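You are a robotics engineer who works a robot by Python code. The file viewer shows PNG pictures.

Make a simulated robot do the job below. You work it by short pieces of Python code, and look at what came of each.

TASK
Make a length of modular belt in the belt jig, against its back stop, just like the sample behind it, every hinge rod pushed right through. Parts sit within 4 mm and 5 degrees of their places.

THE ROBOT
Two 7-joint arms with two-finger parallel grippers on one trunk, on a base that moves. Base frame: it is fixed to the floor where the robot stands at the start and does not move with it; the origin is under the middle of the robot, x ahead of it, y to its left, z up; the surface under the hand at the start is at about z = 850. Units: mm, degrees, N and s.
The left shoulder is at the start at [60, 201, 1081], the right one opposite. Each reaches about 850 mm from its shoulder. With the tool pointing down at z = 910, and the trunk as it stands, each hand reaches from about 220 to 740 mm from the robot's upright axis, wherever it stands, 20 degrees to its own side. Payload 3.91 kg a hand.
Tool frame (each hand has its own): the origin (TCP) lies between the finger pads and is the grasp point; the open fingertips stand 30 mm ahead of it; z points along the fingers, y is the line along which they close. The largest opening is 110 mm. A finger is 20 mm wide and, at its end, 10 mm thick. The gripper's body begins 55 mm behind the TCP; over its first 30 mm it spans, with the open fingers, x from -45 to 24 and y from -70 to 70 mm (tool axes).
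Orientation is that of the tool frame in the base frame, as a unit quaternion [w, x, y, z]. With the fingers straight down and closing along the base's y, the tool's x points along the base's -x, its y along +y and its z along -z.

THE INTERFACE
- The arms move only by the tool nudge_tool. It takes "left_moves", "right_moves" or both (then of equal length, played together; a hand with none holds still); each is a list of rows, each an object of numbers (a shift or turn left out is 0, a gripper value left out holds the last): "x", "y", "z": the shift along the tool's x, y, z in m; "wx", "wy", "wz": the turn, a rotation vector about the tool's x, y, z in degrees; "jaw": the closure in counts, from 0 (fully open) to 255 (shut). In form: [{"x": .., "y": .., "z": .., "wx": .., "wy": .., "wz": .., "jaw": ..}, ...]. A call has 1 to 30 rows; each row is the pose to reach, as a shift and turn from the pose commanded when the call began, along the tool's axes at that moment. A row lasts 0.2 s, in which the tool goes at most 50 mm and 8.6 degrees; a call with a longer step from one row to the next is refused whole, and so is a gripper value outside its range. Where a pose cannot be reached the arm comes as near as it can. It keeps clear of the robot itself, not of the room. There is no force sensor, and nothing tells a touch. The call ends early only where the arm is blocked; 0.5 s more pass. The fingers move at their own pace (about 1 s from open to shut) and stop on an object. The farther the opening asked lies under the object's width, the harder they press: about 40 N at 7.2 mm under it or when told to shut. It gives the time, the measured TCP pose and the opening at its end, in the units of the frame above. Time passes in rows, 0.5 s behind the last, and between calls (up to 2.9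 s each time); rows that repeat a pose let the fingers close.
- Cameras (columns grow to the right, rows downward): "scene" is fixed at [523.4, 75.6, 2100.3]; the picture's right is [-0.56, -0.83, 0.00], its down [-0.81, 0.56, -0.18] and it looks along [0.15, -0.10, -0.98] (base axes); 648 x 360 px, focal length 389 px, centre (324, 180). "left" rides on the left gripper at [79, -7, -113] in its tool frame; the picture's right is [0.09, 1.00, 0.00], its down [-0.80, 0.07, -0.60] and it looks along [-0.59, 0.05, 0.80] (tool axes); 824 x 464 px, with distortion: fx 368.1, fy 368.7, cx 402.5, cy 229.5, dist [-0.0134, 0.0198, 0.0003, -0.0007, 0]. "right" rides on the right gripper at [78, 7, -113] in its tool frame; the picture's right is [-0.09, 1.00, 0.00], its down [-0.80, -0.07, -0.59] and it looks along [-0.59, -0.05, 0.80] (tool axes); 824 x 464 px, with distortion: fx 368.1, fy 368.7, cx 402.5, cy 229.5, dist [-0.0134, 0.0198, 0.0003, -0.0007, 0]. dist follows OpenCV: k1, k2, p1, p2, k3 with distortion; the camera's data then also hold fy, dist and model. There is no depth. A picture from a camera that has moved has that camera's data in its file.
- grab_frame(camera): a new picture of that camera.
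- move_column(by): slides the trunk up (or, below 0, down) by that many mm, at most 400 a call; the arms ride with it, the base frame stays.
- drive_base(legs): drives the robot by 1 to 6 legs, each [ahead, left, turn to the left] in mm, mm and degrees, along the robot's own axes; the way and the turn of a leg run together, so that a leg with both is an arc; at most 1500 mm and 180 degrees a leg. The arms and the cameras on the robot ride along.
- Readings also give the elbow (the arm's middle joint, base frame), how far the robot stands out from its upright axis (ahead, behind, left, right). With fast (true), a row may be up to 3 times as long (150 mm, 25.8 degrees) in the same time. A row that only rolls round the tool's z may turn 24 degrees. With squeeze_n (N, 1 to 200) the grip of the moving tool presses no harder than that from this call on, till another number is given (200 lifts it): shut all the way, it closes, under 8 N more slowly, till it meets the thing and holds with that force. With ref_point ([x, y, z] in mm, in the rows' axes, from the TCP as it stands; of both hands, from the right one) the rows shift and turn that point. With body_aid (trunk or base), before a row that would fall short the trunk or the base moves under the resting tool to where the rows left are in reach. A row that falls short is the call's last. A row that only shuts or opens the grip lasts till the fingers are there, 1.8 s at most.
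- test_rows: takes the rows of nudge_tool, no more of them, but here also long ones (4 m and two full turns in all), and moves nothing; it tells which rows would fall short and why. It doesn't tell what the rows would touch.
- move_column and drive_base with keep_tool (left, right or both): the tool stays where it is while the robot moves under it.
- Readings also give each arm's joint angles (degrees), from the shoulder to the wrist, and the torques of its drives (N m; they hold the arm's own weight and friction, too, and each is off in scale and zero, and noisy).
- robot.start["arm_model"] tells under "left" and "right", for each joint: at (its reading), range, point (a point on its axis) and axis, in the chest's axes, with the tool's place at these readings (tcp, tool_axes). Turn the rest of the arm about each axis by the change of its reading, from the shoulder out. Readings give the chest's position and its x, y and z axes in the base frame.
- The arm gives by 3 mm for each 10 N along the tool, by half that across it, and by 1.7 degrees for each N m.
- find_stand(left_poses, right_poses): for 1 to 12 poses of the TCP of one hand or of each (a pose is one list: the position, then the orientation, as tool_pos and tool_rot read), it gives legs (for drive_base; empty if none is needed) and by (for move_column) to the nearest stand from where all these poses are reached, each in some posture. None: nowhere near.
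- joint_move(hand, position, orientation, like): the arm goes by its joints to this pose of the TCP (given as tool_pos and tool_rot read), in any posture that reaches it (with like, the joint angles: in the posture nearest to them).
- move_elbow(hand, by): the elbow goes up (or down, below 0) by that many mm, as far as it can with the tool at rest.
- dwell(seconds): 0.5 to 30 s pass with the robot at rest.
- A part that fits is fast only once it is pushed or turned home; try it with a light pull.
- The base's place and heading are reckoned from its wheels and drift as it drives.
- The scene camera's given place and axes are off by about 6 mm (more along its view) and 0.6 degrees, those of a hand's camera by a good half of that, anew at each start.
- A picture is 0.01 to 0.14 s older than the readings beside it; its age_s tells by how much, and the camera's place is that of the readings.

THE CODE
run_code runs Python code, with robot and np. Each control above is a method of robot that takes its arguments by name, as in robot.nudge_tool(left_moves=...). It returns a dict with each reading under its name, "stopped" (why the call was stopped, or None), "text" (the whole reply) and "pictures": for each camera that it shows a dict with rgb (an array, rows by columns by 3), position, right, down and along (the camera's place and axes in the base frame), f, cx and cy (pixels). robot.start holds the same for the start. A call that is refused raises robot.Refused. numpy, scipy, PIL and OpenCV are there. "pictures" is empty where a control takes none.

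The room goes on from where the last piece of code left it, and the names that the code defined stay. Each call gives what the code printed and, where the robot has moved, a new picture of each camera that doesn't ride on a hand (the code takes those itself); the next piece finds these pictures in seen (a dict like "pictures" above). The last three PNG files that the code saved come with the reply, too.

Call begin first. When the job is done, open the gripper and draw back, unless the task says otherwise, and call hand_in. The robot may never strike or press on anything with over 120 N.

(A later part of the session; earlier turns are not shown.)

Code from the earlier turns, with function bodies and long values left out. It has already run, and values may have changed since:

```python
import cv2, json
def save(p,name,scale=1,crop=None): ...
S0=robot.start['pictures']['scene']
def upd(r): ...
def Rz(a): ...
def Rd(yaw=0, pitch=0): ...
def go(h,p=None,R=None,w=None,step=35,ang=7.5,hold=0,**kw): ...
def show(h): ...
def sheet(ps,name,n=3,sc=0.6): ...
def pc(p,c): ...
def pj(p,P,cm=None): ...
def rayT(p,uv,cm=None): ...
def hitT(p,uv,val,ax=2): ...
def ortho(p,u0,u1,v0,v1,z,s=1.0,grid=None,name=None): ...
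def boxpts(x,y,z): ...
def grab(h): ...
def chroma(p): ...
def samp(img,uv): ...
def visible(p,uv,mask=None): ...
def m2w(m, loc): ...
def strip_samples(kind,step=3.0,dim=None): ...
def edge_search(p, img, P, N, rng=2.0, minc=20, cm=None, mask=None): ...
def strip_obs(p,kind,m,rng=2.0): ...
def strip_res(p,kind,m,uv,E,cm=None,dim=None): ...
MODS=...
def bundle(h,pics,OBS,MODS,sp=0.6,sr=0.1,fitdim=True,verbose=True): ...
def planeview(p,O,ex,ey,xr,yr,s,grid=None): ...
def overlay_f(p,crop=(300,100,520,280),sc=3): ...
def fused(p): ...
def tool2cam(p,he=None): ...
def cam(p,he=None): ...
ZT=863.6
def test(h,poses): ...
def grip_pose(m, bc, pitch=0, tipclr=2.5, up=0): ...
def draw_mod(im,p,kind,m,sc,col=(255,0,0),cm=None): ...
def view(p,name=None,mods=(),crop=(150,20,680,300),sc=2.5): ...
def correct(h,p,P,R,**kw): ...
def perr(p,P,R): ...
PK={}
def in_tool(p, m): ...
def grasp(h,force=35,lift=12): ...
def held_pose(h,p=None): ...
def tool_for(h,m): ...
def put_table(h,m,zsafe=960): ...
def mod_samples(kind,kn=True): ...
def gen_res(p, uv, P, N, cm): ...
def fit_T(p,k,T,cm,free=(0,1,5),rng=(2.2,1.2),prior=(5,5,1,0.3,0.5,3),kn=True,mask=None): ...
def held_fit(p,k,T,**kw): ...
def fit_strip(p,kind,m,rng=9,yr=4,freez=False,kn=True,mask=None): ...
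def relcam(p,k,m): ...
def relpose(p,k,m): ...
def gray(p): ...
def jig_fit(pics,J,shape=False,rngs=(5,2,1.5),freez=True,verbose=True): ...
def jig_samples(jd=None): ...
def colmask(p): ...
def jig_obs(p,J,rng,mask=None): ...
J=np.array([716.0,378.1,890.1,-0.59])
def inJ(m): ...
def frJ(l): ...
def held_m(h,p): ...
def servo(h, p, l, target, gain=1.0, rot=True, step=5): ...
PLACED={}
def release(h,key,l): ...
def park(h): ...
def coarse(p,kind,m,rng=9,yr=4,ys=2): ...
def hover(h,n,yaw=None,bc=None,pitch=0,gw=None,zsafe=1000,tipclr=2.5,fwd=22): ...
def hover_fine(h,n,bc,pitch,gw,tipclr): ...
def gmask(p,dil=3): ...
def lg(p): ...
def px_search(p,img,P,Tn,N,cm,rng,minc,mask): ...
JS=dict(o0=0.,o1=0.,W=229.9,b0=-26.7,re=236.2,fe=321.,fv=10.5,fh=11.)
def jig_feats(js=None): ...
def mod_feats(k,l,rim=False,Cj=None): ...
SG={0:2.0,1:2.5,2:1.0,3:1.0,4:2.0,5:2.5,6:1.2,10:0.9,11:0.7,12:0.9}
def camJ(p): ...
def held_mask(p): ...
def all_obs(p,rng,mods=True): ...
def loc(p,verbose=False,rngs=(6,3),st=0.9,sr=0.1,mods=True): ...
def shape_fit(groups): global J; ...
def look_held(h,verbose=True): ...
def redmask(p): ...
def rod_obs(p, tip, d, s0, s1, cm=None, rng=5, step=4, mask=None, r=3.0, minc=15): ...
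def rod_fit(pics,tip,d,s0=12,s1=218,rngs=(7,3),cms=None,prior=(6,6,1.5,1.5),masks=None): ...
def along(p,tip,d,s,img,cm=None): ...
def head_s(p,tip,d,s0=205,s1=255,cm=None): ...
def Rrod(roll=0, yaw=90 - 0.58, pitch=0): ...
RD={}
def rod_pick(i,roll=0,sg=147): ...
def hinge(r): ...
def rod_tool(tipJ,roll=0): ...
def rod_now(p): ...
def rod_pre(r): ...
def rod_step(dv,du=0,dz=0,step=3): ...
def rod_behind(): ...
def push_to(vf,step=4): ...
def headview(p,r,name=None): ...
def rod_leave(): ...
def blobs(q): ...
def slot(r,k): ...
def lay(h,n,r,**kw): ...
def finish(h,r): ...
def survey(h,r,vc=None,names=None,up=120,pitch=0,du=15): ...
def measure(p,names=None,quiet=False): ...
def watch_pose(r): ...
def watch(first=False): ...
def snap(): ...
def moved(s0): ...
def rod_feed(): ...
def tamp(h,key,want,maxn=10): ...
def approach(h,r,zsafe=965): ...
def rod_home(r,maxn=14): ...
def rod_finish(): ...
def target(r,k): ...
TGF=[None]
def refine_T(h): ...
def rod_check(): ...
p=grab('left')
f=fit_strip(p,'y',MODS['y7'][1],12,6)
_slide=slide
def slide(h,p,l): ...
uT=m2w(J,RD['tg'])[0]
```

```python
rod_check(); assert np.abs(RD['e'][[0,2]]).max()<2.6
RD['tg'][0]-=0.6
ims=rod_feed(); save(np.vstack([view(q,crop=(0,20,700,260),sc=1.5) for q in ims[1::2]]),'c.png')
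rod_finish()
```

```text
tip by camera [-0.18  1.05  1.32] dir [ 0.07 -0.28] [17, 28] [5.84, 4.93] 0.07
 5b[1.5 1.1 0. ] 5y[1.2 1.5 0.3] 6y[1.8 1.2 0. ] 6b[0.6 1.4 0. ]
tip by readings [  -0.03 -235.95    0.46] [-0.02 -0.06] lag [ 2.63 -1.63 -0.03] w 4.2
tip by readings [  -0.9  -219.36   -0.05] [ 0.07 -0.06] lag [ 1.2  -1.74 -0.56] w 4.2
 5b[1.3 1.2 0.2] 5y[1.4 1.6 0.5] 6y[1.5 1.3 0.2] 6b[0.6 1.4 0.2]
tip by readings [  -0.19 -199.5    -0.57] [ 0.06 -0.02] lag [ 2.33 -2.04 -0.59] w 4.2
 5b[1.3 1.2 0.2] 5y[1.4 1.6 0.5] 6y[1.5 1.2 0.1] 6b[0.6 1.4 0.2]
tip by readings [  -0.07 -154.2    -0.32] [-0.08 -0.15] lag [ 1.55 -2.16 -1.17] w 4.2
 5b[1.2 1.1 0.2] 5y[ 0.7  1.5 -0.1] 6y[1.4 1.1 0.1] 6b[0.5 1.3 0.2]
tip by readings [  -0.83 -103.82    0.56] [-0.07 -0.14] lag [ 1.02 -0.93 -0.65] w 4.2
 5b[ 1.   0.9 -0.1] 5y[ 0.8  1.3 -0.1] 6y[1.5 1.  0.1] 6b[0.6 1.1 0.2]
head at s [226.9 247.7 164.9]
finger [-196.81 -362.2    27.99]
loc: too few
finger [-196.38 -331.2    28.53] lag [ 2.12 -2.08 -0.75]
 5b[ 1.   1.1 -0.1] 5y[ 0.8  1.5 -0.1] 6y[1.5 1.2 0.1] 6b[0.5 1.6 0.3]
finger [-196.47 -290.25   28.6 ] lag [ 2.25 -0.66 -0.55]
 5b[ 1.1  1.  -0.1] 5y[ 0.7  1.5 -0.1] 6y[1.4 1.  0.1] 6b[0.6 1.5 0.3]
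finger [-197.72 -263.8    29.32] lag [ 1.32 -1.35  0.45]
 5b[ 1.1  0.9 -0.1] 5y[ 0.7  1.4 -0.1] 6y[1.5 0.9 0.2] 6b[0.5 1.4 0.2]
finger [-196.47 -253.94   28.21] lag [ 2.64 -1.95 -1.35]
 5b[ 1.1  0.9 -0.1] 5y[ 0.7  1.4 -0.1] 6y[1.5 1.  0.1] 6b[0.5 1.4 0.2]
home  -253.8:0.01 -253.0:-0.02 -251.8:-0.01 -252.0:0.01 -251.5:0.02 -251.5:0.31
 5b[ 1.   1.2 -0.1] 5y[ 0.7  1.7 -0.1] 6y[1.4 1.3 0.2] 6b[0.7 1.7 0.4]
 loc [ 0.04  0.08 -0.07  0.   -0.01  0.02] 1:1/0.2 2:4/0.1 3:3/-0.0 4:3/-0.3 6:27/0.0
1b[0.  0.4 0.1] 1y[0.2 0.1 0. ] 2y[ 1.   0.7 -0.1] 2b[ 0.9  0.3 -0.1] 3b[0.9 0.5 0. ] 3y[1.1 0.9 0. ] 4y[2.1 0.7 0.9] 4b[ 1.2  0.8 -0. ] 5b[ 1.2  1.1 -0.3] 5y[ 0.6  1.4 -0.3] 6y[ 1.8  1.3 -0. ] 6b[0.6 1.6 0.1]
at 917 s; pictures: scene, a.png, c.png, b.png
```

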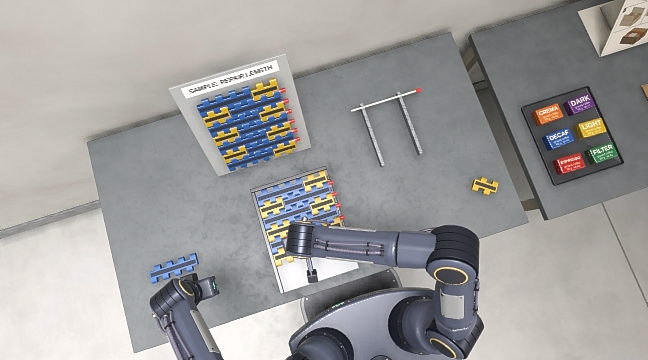

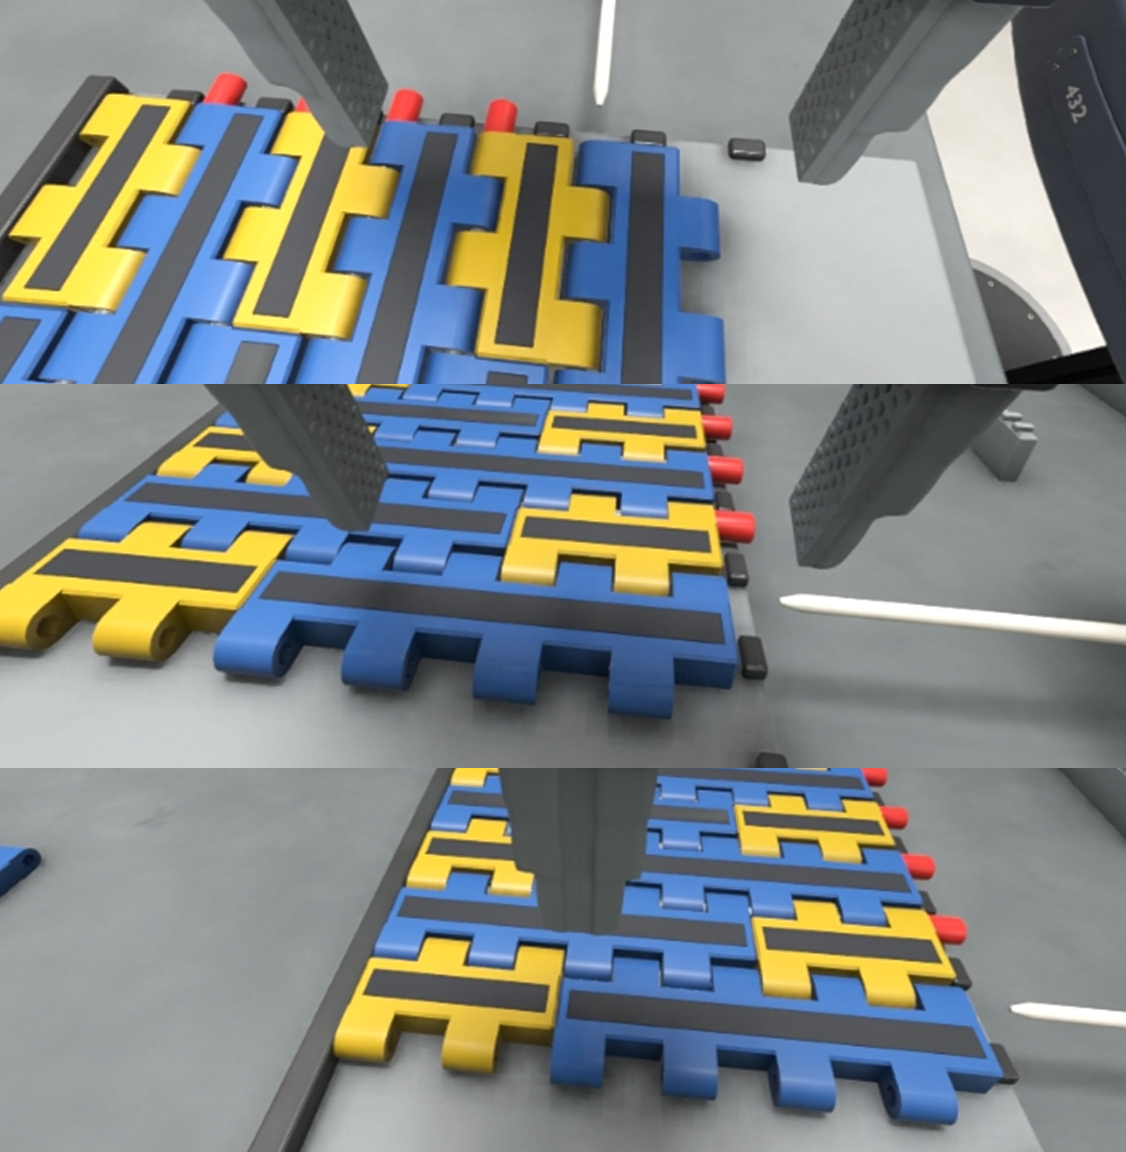

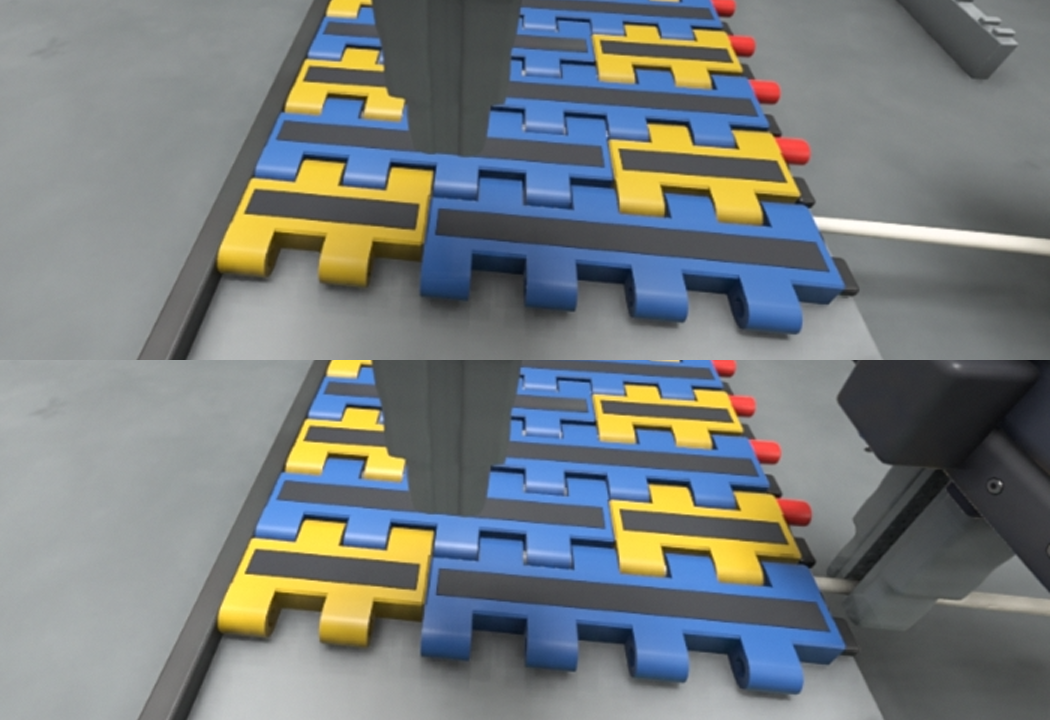

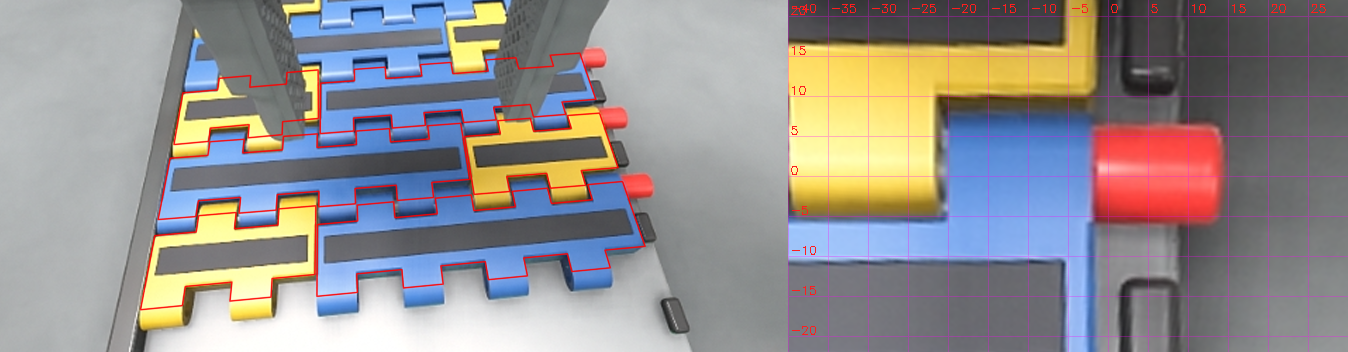

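```python
go('right',(450,215,1020),Rd(0,0),hold=2); q=grab('right'); SG[5]=1e3; loc(q,True); RJ=Rz(J[3])
save(planeview(q,J[:3],-RJ[:,1],RJ[:,0],(-20,260),(-345,-200),4.5,10),'a.png')
ts=np.arange(-328,-308,0.5)
for v in(-60,-150,-200): print(samp(gray(q),pj(q,m2w(J,np.c_[ts,np.full_like(ts,v),0*ts]))).round(0))
for h,k,b in(('right','y',-9.45),('left','b',9.45)):
    if h=='left': park('right')
    P,R=grip_pose(frJ(slot(7,k)+[-28,0,0,0]),b); print(h,P.round(0),end=' '); test(h,[(np.r_[P[:2],965],R),(P,R),(P+[28,0,0],R)])
```

```text
loc [ 0.68 -0.46 -0.12  0.   -0.03 -0.09] 1:10/-0.0 2:4/-0.1 3:3/0.4 4:12/0.0 5:1/-1.8 6:27/-0.2 10:152/-0.0 11:47/-0.0 12:28/-0.1
[211. 210. 210. 210. 210. 211. 211. 211. 211. 211. 211. 211. 211. 211. 212. 212. 212. 212. 211. 211. 211. 211. 211. 211. 212. 212. 212. 212. 212. 212. 212. 212. 212. 212. 213. 211. 212. 212. 212.
 211.]
[180. 180. 180. 181. 181. 181. 181. 181. 181. 181. 181. 181. 181. 181. 182. 182. 182. 186. 215. 226. 224. 224. 224. 224. 224. 222. 223. 224. 223. 223. 224. 222. 222. 223. 222. 222. 221. 221. 220.
 220.]
[122. 122. 121. 121. 121. 121. 121. 121. 122. 137. 144. 143. 147. 148. 139. 145. 172. 185. 204. 211. 211. 211. 210. 210. 209. 209. 209. 209. 208. 206. 206. 206. 205. 204. 204. 204. 204. 203. 203.
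 202.]
right [408. 181. 923.] every row is in reach
left [409. 314. 923.] every row is in reach
at 921 s; pictures: scene, a.png
```

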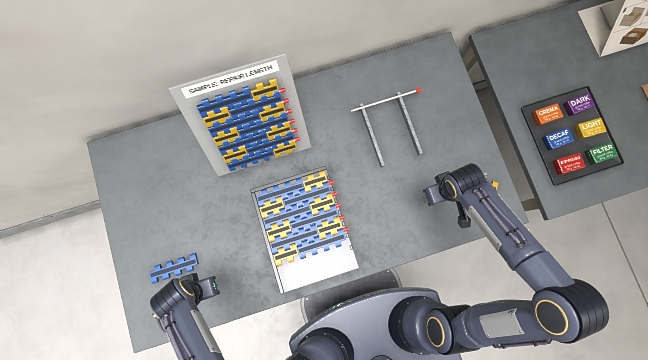

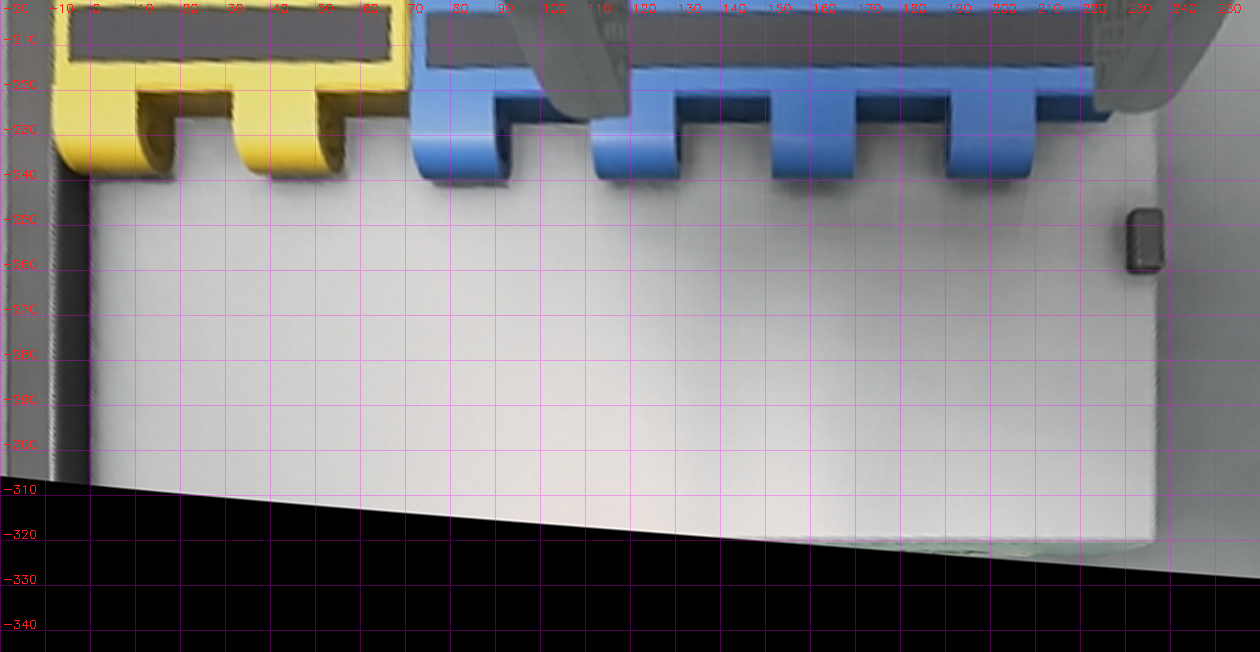

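```python
JS['fe']=319.8; SG[5]=4.0
lay('left','b3',7)
```

```text
b3 hover [573.54 691.59 863.6   -0.57] [0, 6, 19] 0.09 err [-1.09  1.02  0.54] [ 0.08 -0.12 -0.11]
down: module [573.07 692.37 863.6   -0.55] err [-1.23  0.13  1.2 ] [ 0.07 -0.13 -0.11]
closed w 54.8 module [574.55 691.23 863.6   -0.37] in tool [-23.88  -9.88  19.73]
lifted w 54.8 slip [-0.    0.02  0.    0.    0.   -0.01] 0.11 [0, 6, 18]
T [-23.88  -9.87  19.73] free [array([-23.35,  -9.59,  19.04]), array([-23.36,  -9.57,  19.05])] 0.08 [0, 6, 18]
target off nominal [0.43 1.29 0.   0.  ] entry 1.29
held off target [-16.47  -3.37  17.06   0.12] tilt [-0.1  0.1] loc [ 0.3 -1.  -0.1]
held off target [-19.45  -2.57   0.86   0.08] tilt [-0.1  0.1] loc [ 0.7 -0.4 -0. ]
held off target [-19.75  -0.56   0.57   0.06] tilt [-0.   0.2] loc [ 0.5 -0.4 -0.1]
held off target [-19.84  -0.81   1.01   0.08] tilt [-0.1  0.1] loc [ 0.5 -0.4 -0.1]
held off target [-18.61  -0.47   0.56   0.12] tilt [-0.1  0.2] loc [1.4 0.1 0.2]
held off target [-14.68  -0.28   0.95  -0.04] tilt [-0.2 -0.1] loc [ 0.6 -0.4 -0. ]
held off target [-9.33 -0.36  0.44 -0.01] tilt [-0.2  0.1] loc [ 0.3 -0.7  0.6]
held off target [-2.78 -0.38  1.06 -0.09] tilt [-0.  0.] loc [ 1.1 -0.6  0.4]
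held off target [-0.56 -0.43  0.8  -0.06] tilt [-0.2  0. ] loc [ 0.6 -0.5 -0.5]
 loc [-0.45 -0.59  0.33 -0.02  0.01  0.01] 1:3/0.2 2:4/0.0 3:3/0.1 4:6/-0.7 6:23/0.0
1b[0.  0.4 0.1] 1y[0.2 0.1 0. ] 2y[ 1.   0.7 -0.1] 2b[ 0.9  0.3 -0.1] 3b[0.9 0.5 0. ] 3y[1.1 0.9 0. ] 4y[2.1 0.7 0.9] 4b[ 1.2  0.8 -0. ] 5b[ 0.8  1.1 -0.2] 5y[ 0.3  1.6 -0.1] 6y[1.4 1.2 0.1] 6b[0.3 1.7 0.2] 7b[-0.3  1.1  0. ]
at 948 s; pictures: scene, a.png
```

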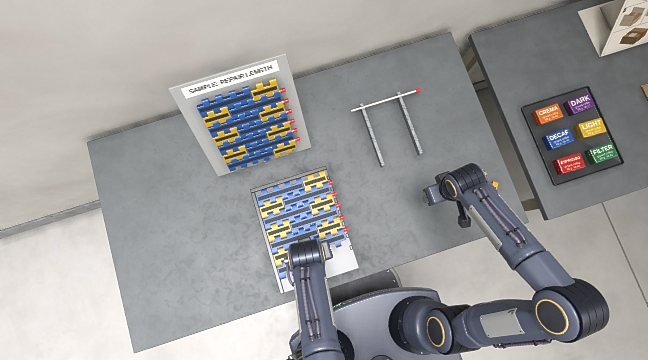

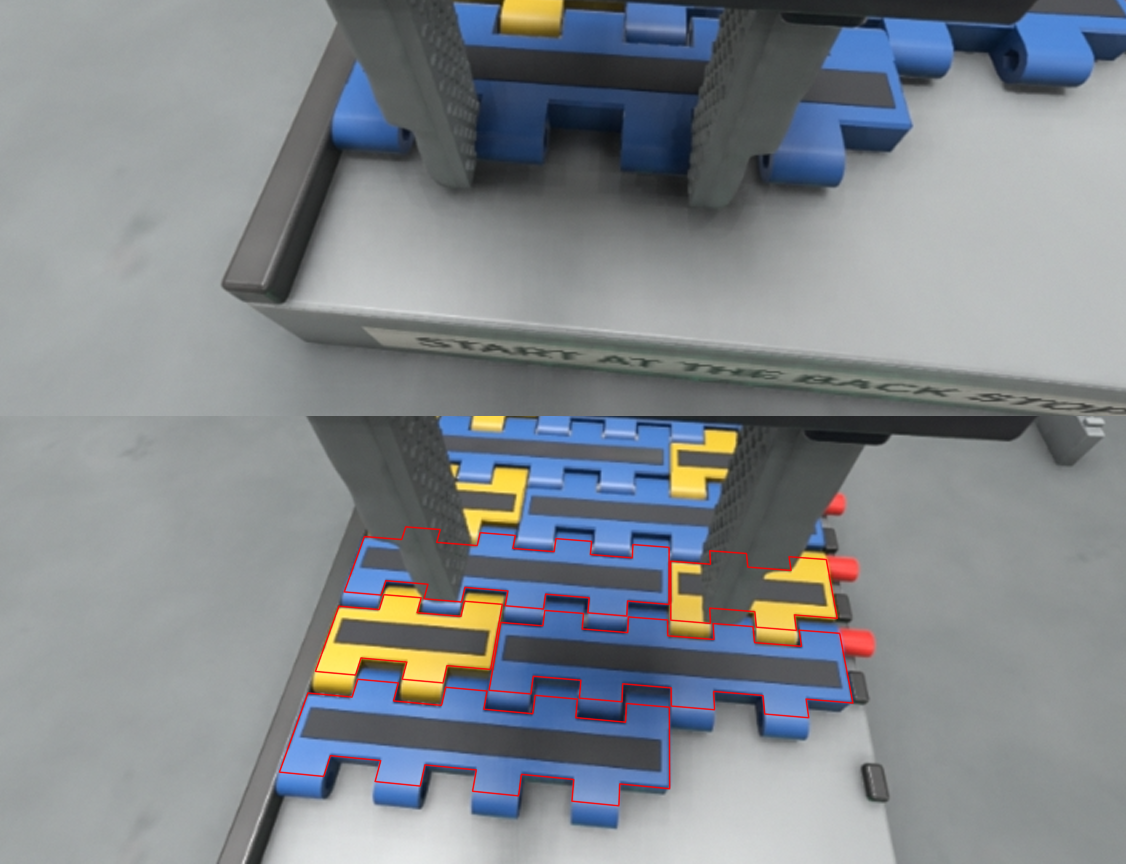

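```python
park('left')
lay('right','y3',7)
```

```text
y3 hover [ 505.21 -327.74  863.6   -37.17] [6, 0, 6] 0.09 err [ 0.23  1.13 -0.53] [ 0.1  -0.14  0.07]
down: module [ 504.85 -328.32  863.6   -37.23] err [-0.94 -0.44  0.11] [ 0.1  -0.12  0.01]
closed w 16.9 module [ 505.67 -328.32  863.6   -36.95] in tool [-23.36   9.63  19.21]
lifted w 16.9 slip [ 0.   -0.01  0.    0.    0.   -0.  ] 0.08 [6, 0, 3]
T [-23.37   9.62  19.21] free [array([-22.44,   9.3 ,  18.01]), array([-22.55,   9.32,  18.14])] 0.04 [6, 0, 2]
target off nominal [-0.11  1.34  0.    0.  ] entry 0.69
held off target [-25.72  -0.56  15.56  -0.15] tilt [-0.1 -0.3] loc [0.7 0.8 0.2]
held off target [-27.52  -0.44   1.51  -0.18] tilt [-0.2 -0.3] loc [ 0.2  0.6 -0. ]
held off target [-16.49   0.9    0.93  -0.07] tilt [-0.2 -0.4] loc [ 1.1  0.2 -0.2]
held off target [-14.18  -0.74   0.92  -0.03] tilt [-0.2 -0.3] loc [ 1.1  0.7 -0.4]
held off target [-9.82 -0.61  0.96 -0.11] tilt [-0.2 -0.3] loc [0.8 0.1 0.1]
held off target [-4.27  0.3   0.9  -0.07] tilt [-0.2 -0.3] loc [ 0.8  0.8 -0.1]
held off target [ 0.41  0.04  0.5  -0.15] tilt [-0.2 -0.2] loc [0.8 0.1 0.4]
 loc [ 0.    0.07  0.32  0.   -0.    0.02] 4:7/-0.3 6:31/0.0
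anchored 1.42
1b[0.  0.4 0.1] 1y[0.2 0.1 0. ] 2y[ 1.   0.7 -0.1] 2b[ 0.9  0.3 -0.1] 3b[0.9 0.5 0. ] 3y[1.1 0.9 0. ] 4y[2.1 0.7 0.9] 4b[ 1.2  0.8 -0. ] 5b[ 0.9  1.2 -0.3] 5y[ 0.3  1.4 -0.4] 6y[1.4 1.1 0. ] 6b[0.3 1.6 0.2] 7b[-0.   1.   0.2] 7y[ 0.1  1.  -0.1]
at 976 s; pictures: scene, a.png
```

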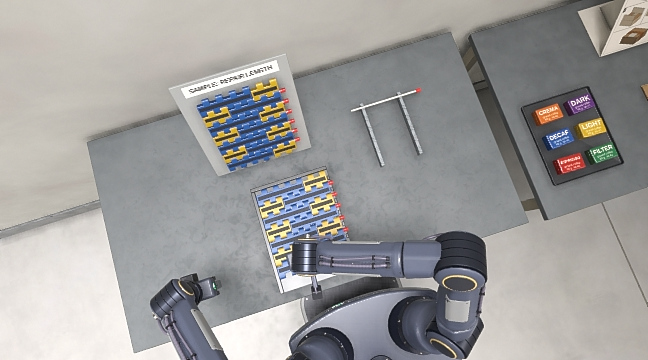

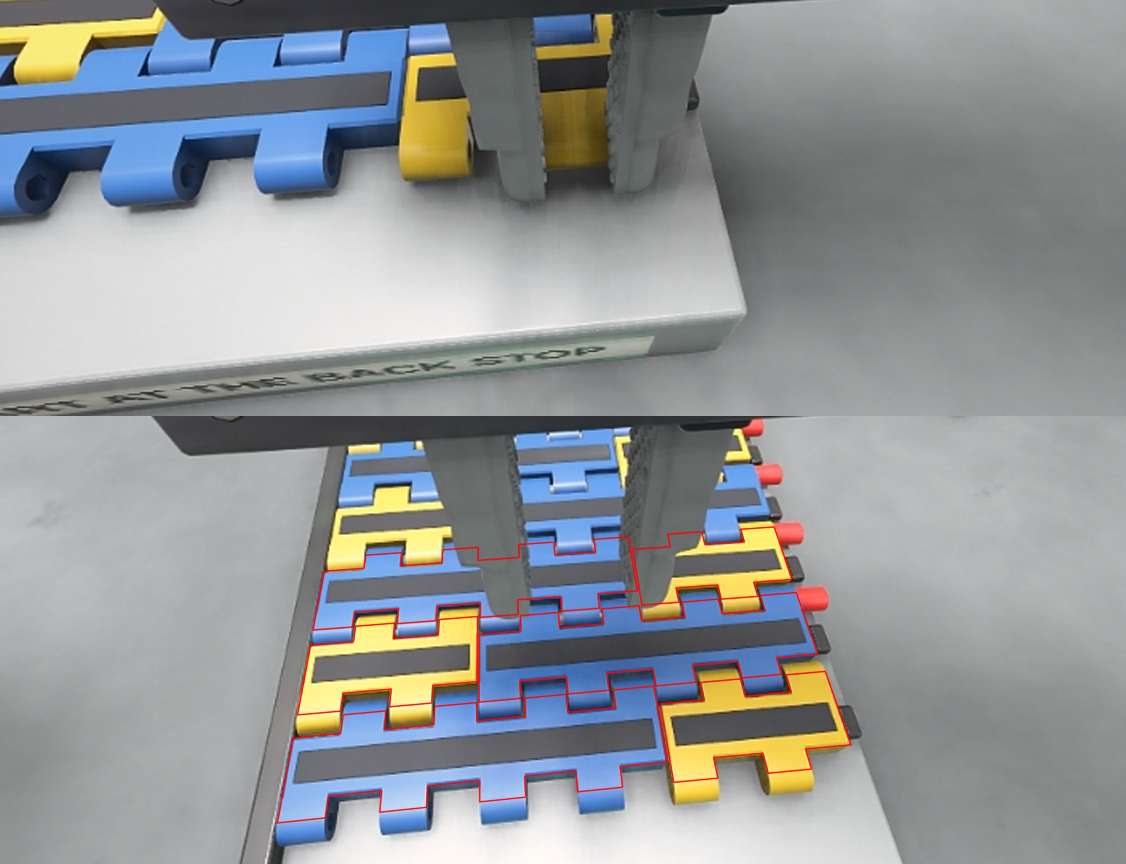

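```python
park('right')
go('left',(440,300,1010),Rd(0,0))
q=tamp('left',(7,'b'),0.8)
p,ms=survey('left',7); view(p,'b.png',ms,crop=(60,0,764,280),sc=1.6)
park('left')
rod_pick(5,roll=27); rod_pre(6)
uT=m2w(J,RD['tg'])[0]
test('left',[((max(uT-35,470),300,1020),Rd(0,15)),((uT-35,200,975),Rd(0,22)),((uT-10,230,1020),Rd(-45,0)),((uT,180,990),Rd(-90,0)),((uT-10,230,1020),Rd(-45,0)),watch_pose(6)]);
```

```text
finger gap 1.9 z 2.5 [0.16 0.81 0.14] [0, 0, 10]
finger gap 0.7 z 2.1 [0.25 0.8  0.09] [0, 0, 10]
finger gap 0.5 z 2.1 [2.09 0.48 0.02] [0, 0, 10]
 loc [ 0.    0.05  0.05  0.   -0.01  0.01] 1:3/0.0 4:2/-0.1 6:22/-0.0
anchored 1.18
1b[0.  0.4 0.1] 1y[0.2 0.1 0. ] 2y[ 1.   0.7 -0.1] 2b[ 0.9  0.3 -0.1] 3b[0.9 0.5 0. ] 3y[1.1 0.9 0. ] 4y[2.1 0.7 0.9] 4b[ 1.2  0.8 -0. ] 5b[ 0.7  0.9 -0.1] 5y[ 0.4  1.1 -0. ] 6y[1.  1.1 0. ] 6b[ 1.   1.3 -0.1] 7y[-0.4  0.8 -0.1] 7b[1.3 0.7 0.1]
rod 5 u 874.6 [28] [5.56] err [-0.59  2.4   0.43] [ 0.24 -0.13  0.06]
rod 5 u 875.12 [28] [5.54] err [-0.05 -0.53 -0.16] [-0.23  0.02  0.12]
down [-0.7   0.36  0.74] [-0.23 -0.03  0.09]
w 4.5 [-0.7   0.28  0.86] [-0.13 -0.12  0.04]
in hand [-148.94    0.     21.16] [57.3   0.   -0.09] [-0.02  0.03  0.18 -0.01] [12] [5.7]
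hinge [-235.13 -234.72 -236.1 ]
tip by readings [ 0.69  0.44 -0.1 ] [-0.2   0.03]
every row is in reach
at 1011 s; pictures: scene, b.png
```

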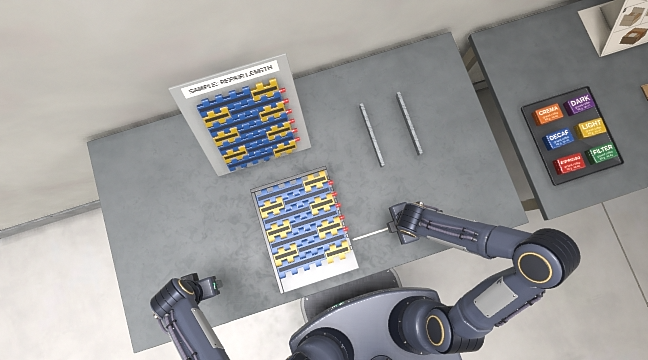

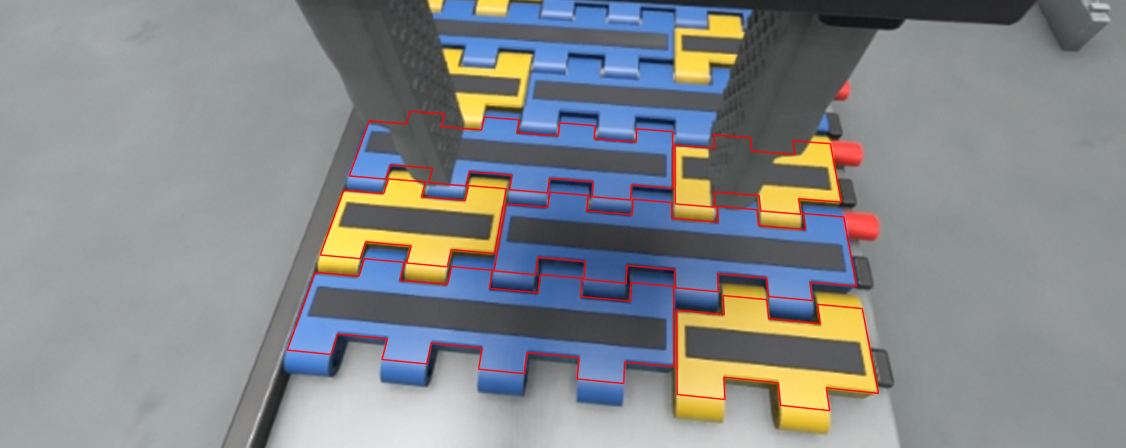

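```python
rod_check(); RD['e'][0]-=0.3; assert np.abs(RD['e'][[0,2]]).max()<2.8
RD['tg'][0]-=0.1
ims=rod_feed(); save(np.vstack([view(q,crop=(0,20,700,260),sc=1.5) for q in ims[1::2]]),'c.png')
```

```text
tip by camera [ 0.13  0.44 -0.28] dir [-0.   -0.14] [16, 28] [5.73, 4.9] 0.1
 6y[ 1.   1.3 -0.1] 6b[ 1.   1.3 -0.1] 7y[-0.4  0.9 -0.1] 7b[1.3 0.6 0.2]
tip by readings [  -0.43 -235.53   -0.36] [-0.15  0.03] lag [ 2.33 -0.28 -1.65] w 4.5
tip by readings [  -1.02 -219.2     0.44] [-0.18  0.01] lag [ 0.85 -1.94  0.24] w 4.5
 6y[1.  1.4 0.1] 6b[1.3 1.3 0. ] 7y[-0.1  0.9  0.1] 7b[1.3 0.6 0.3]
tip by readings [  -0.37 -198.21    1.38] [-0.11  0.02] lag [ 1.45 -1.24  0.93] w 4.5
 6y[1.  1.3 0.2] 6b[1.2 1.3 0. ] 7y[-0.2  0.9  0. ] 7b[1.3 0.6 0.3]
tip by readings [   0.39 -154.52    1.21] [-0.18  0.03] lag [ 2.4  -2.09  0.8 ] w 4.4
 6y[1.1 1.3 0.1] 6b[ 0.7  1.2 -0.5] 7y[0.3 0.9 0.2] 7b[ 1.2  0.5 -0. ]
tip by readings [   0.51 -103.32    0.9 ] [-0.18  0.04] lag [ 2.88 -0.96 -0.33] w 4.4
 6y[1.  1.2 0.1] 6b[ 0.2  1.2 -0.4] 7y[0.2 0.8 0.1] 7b[ 0.7  0.5 -0.4]
at 1034 s; pictures: scene, a.png, c.png
```

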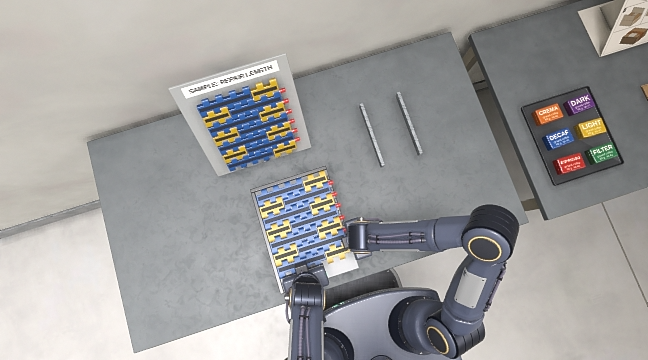

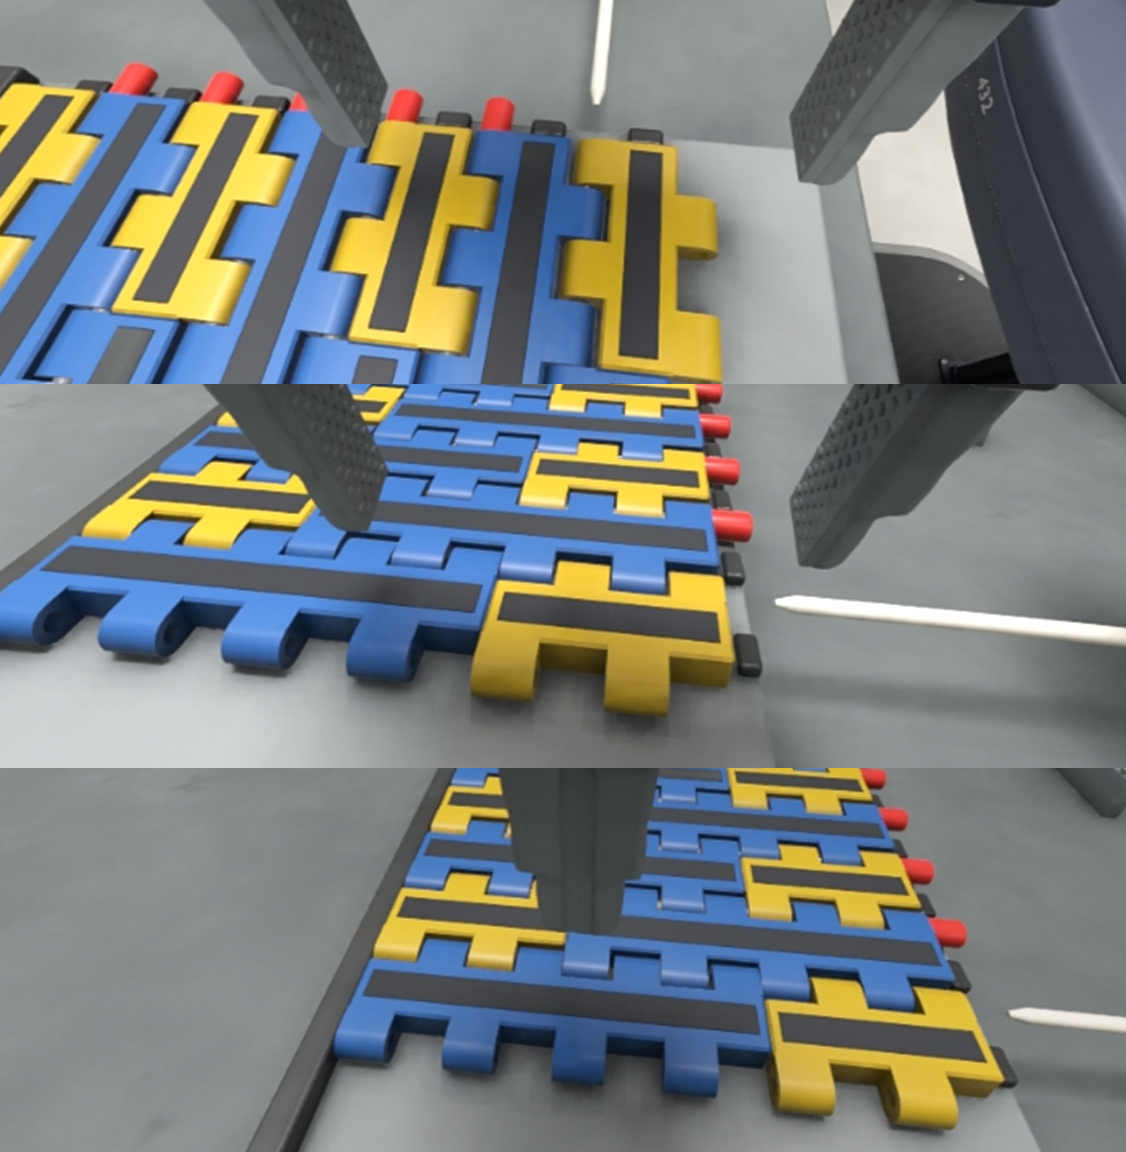

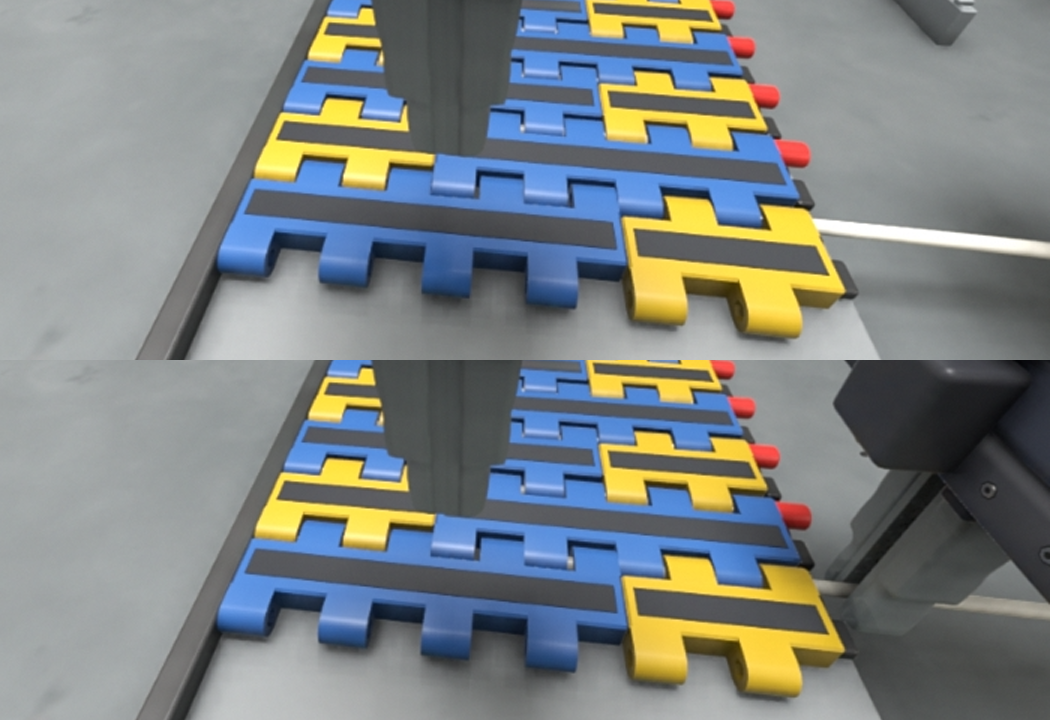

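```python
rod_finish()
```

```text
head at s [226.2 247.6 165.1]
finger [-233.8  -362.57   28.82]
finger [-234.88 -329.17   28.49] lag [ 0.49 -1.61 -1.72]
 6y[0.9 1.3 0.1] 6b[ 0.1  1.3 -0.4] 7y[0.1 1.  0. ] 7b[ 0.7  0.9 -0.2]
finger [-235.74 -292.19   28.96] lag [ 1.53 -0.85  0.58]
 6y[1.1 1.2 0.1] 6b[ 0.2  1.2 -0.4] 7y[0.2 0.9 0. ] 7b[ 0.8  0.7 -0.2]
finger [-234.57 -263.53   29.21] lag [ 3.33 -1.72 -0.12]
 6y[1.  1.1 0.1] 6b[ 0.2  1.1 -0.4] 7y[0.2 0.8 0.1] 7b[ 0.8  0.7 -0.2]
finger [-235.43 -254.76   29.6 ] lag [ 1.56 -1.41 -1.02]
 6y[1.  1.  0.1] 6b[ 0.2  1.1 -0.4] 7y[0.2 0.8 0.1] 7b[ 0.9  0.6 -0.2]
home  -254.8:0.01 -254.6:0.01 -253.4:0.02 -253.4:0.02 -253.5:0.01 -252.3:0.27
 6y[1.1 1.2 0.1] 6b[ 0.3  1.1 -0.3] 7y[0.3 1.1 0.1] 7b[ 0.9  0.7 -0.2]
 loc [ 0.    0.17  0.42  0.01 -0.01  0.05] 4:7/-0.4 6:27/0.1
anchored 0.25
1b[0.  0.4 0.1] 1y[0.2 0.1 0. ] 2y[ 1.   0.7 -0.1] 2b[ 0.9  0.3 -0.1] 3b[0.9 0.5 0. ] 3y[1.1 0.9 0. ] 4y[2.1 0.7 0.9] 4b[ 1.2  0.8 -0. ] 5b[ 0.6  1.1 -0.1] 5y[0.5 1.5 0.1] 6y[1.1 1.3 0. ] 6b[ 0.   1.6 -0.4] 7y[ 0.1  1.5 -0. ] 7b[ 1.   1.1 -0.3]
at 1063 s; pictures: scene, b.png
```

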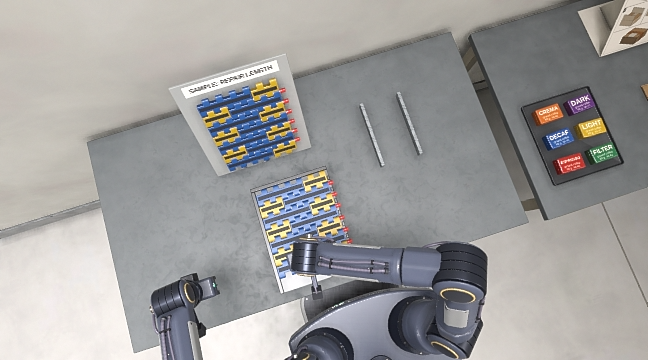

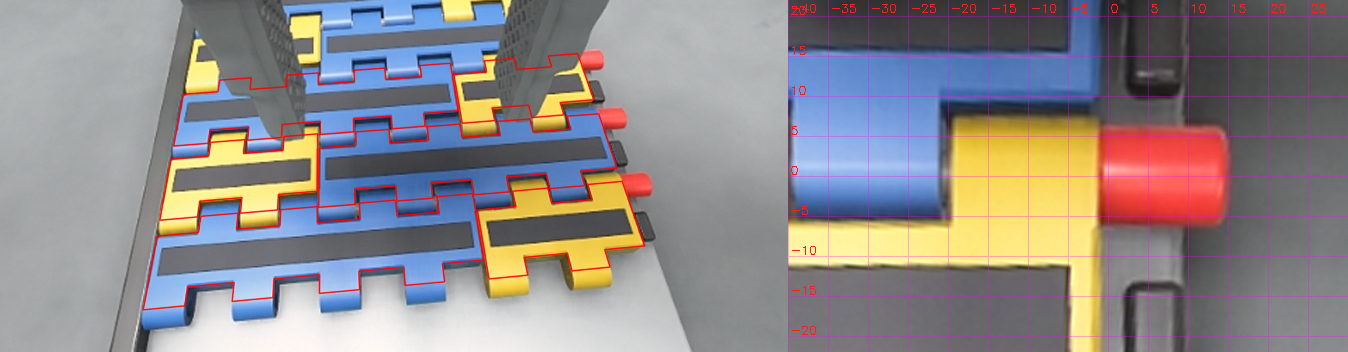

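```python
hv=[]
for r in range(6,0,-1):
    uT=m2w(J,(slot(r,'b')[0]-19,-228,0))[0]
    go('right',(uT+25,158,958),Rd(0,0),w=90,hold=2); q=grab('right'); loc(q); hv.append(headview(q,r))
hv=hv[::-1]; save(np.vstack([np.hstack(hv[:3]),np.hstack(hv[3:])]),'a.png',0.85)
FV=[]
for P,R in [((690,262,1050),Rd(0,-5)),((600,262,1060),Rd(0,-5)),((510,262,1050),Rd(0,-5)),((600,262,1230),Rd(0,-15))]:
    go('right',P,R,w=110,hold=2); q=grab('right'); loc(q,True,mods=False); FV.append(q)
res={k:[] for k in PLACED}
for q in FV:
    for key in PLACED:
        f=fit_strip(q,key[1],frJ(PLACED[key]),2,0,kn=False)
        if f and f['rms']<0.25 and f['n']>40: res[key].append((inJ(f['m'])-slot(*key))[[0,1,3]])
for key in sorted(res): print(key,len(res[key]),np.mean(res[key],0).round(1),np.std(res[key],0).round(1))
RJ=Rz(J[3]); save(planeview(FV[3],m2w(J,(0,0,13)),-RJ[:,1],RJ[:,0],(-25,265),(-330,25),3),'b.png')
```

```text
loc [-0.27  0.08 -0.02  0.    0.01  0.01] 0:9/0.2 1:1/-0.1 6:13/0.0
 loc [ 0.    0.47  0.08  0.02  0.   -0.  ] 6:16/0.0
 loc [-0.   -0.01  0.02 -0.   -0.    0.01] 4:3/-0.1 6:13/0.0
loc: too few
(1, 'b') 2 [ 0.2  0.3 -0. ] [0.4 0.  0. ]
(1, 'y') 2 [0.1 0.1 0. ] [0.4 0.  0.1]
(2, 'b') 3 [ 0.7  0.3 -0. ] [0.4 0.4 0. ]
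(2, 'y') 1 [1.1 0.7 0.1] [0. 0. 0.]
(3, 'b') 3 [1.  0.3 0. ] [0.3 0.1 0. ]
(3, 'y') 3 [ 1.1  0.6 -0. ] [0.2 0.3 0.1]
(4, 'b') 3 [1.  0.5 0. ] [0.2 0.4 0. ]
(4, 'y') 1 [1.4 0.4 0.3] [0. 0. 0.]
(5, 'b') 2 [ 1.2  0.9 -0.1] [0.2 0.  0. ]
(5, 'y') 3 [ 0.9  1.2 -0.1] [0.2 0.3 0. ]
(6, 'b') 2 [ 0.5  1.3 -0.4] [0.2 0.2 0.1]
(6, 'y') 1 [1.9 1.1 0. ] [0. 0. 0.]
(7, 'b') 1 [ 1.7  1.  -0.3] [0. 0. 0.]
(7, 'y') 1 [ 0.7  1.2 -0.1] [0. 0. 0.]
at 1075 s; pictures: scene, a.png, b.png
```

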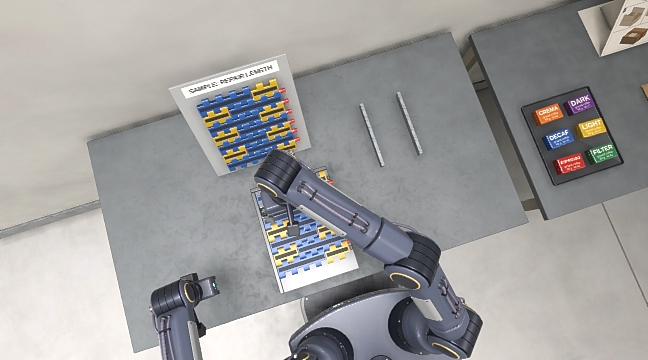

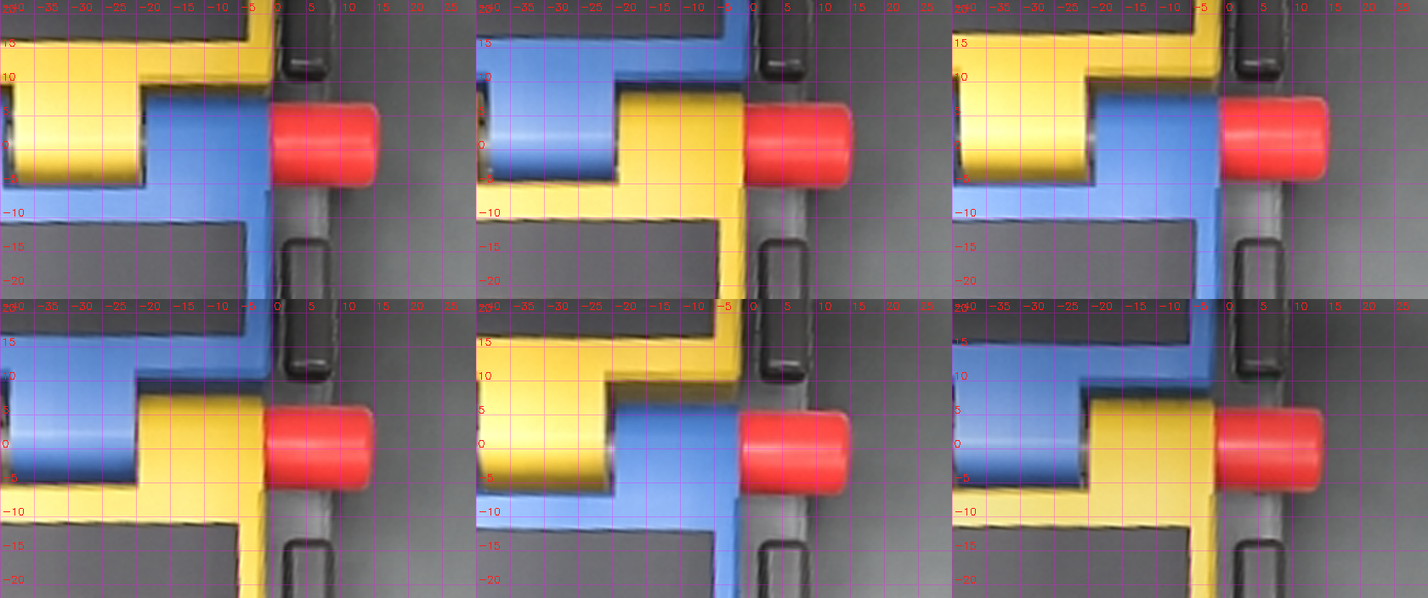

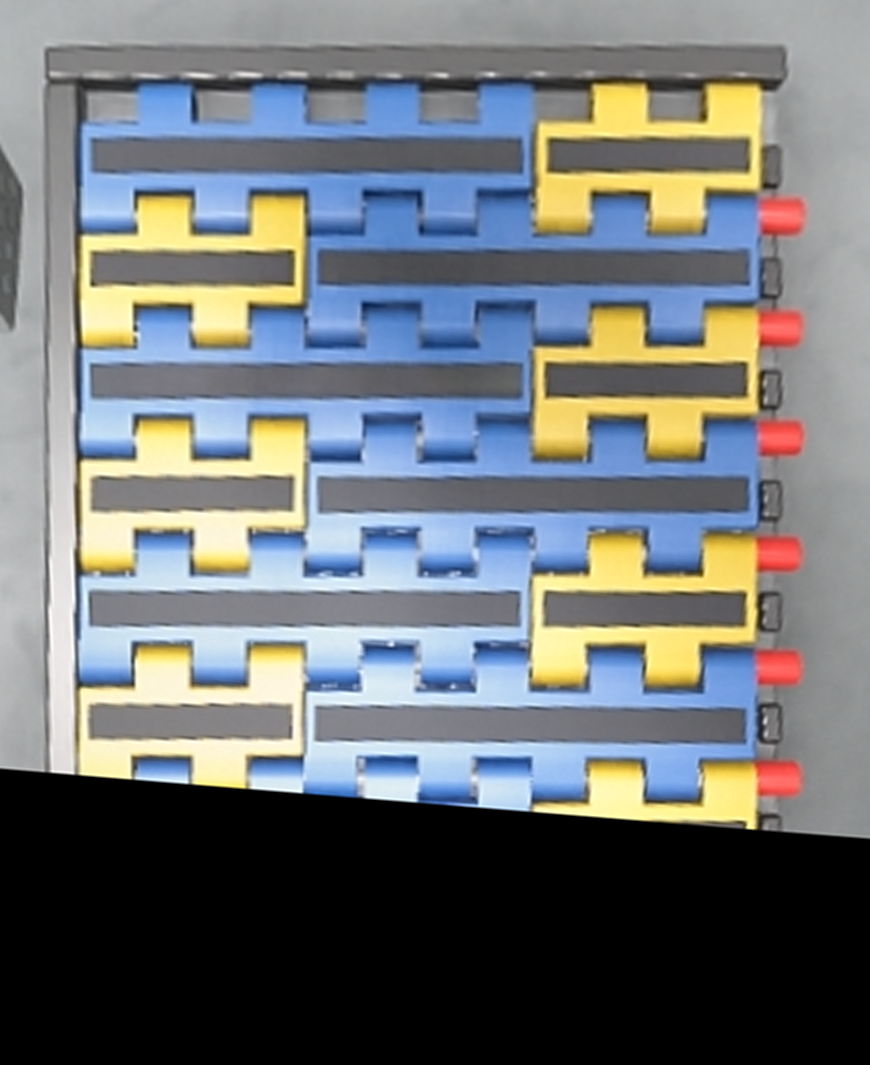

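```python
go('right',(430,-150,1150),Rd(0,0),w=110); go('left',(420,520,1150),Rd(0,0),w=110)
upd(robot.dwell(seconds=2)); S=grab('scene')
a=np.hstack([S0['rgb'],S['rgb']]); save(a,'a.png',1.15)
d=np.abs(cv2.GaussianBlur(S0['rgb'],(0,0),0.8).astype(int)-cv2.GaussianBlur(S['rgb'],(0,0),0.8)).max(2); save(np.clip(d*4,0,255).astype(np.uint8),'b.png',2)
ortho(S,360,1130,80,560,900,1.3,None,'c.png'); show('left'); show('right')
```

```text
left pos [ 421.8  521.7 1149.2] err [ 1.85  1.66 -0.8 ] [ 0.05 -0.34 -0.08] w 109.8 q [-100.4, 25.1, -132.7, 107.7, 1.8, 78.3, -33.2]
right pos [ 420.2 -152.1 1121.4] err [ -9.83  -2.1  -28.6 ] [-0.26 -1.43  0.03] w 110.2 q [-7.8, -13.9, -13.3, 113.2, -23.7, 78.0, -1.2]
at 1082 s; pictures: scene, a.png, b.png, c.png
```

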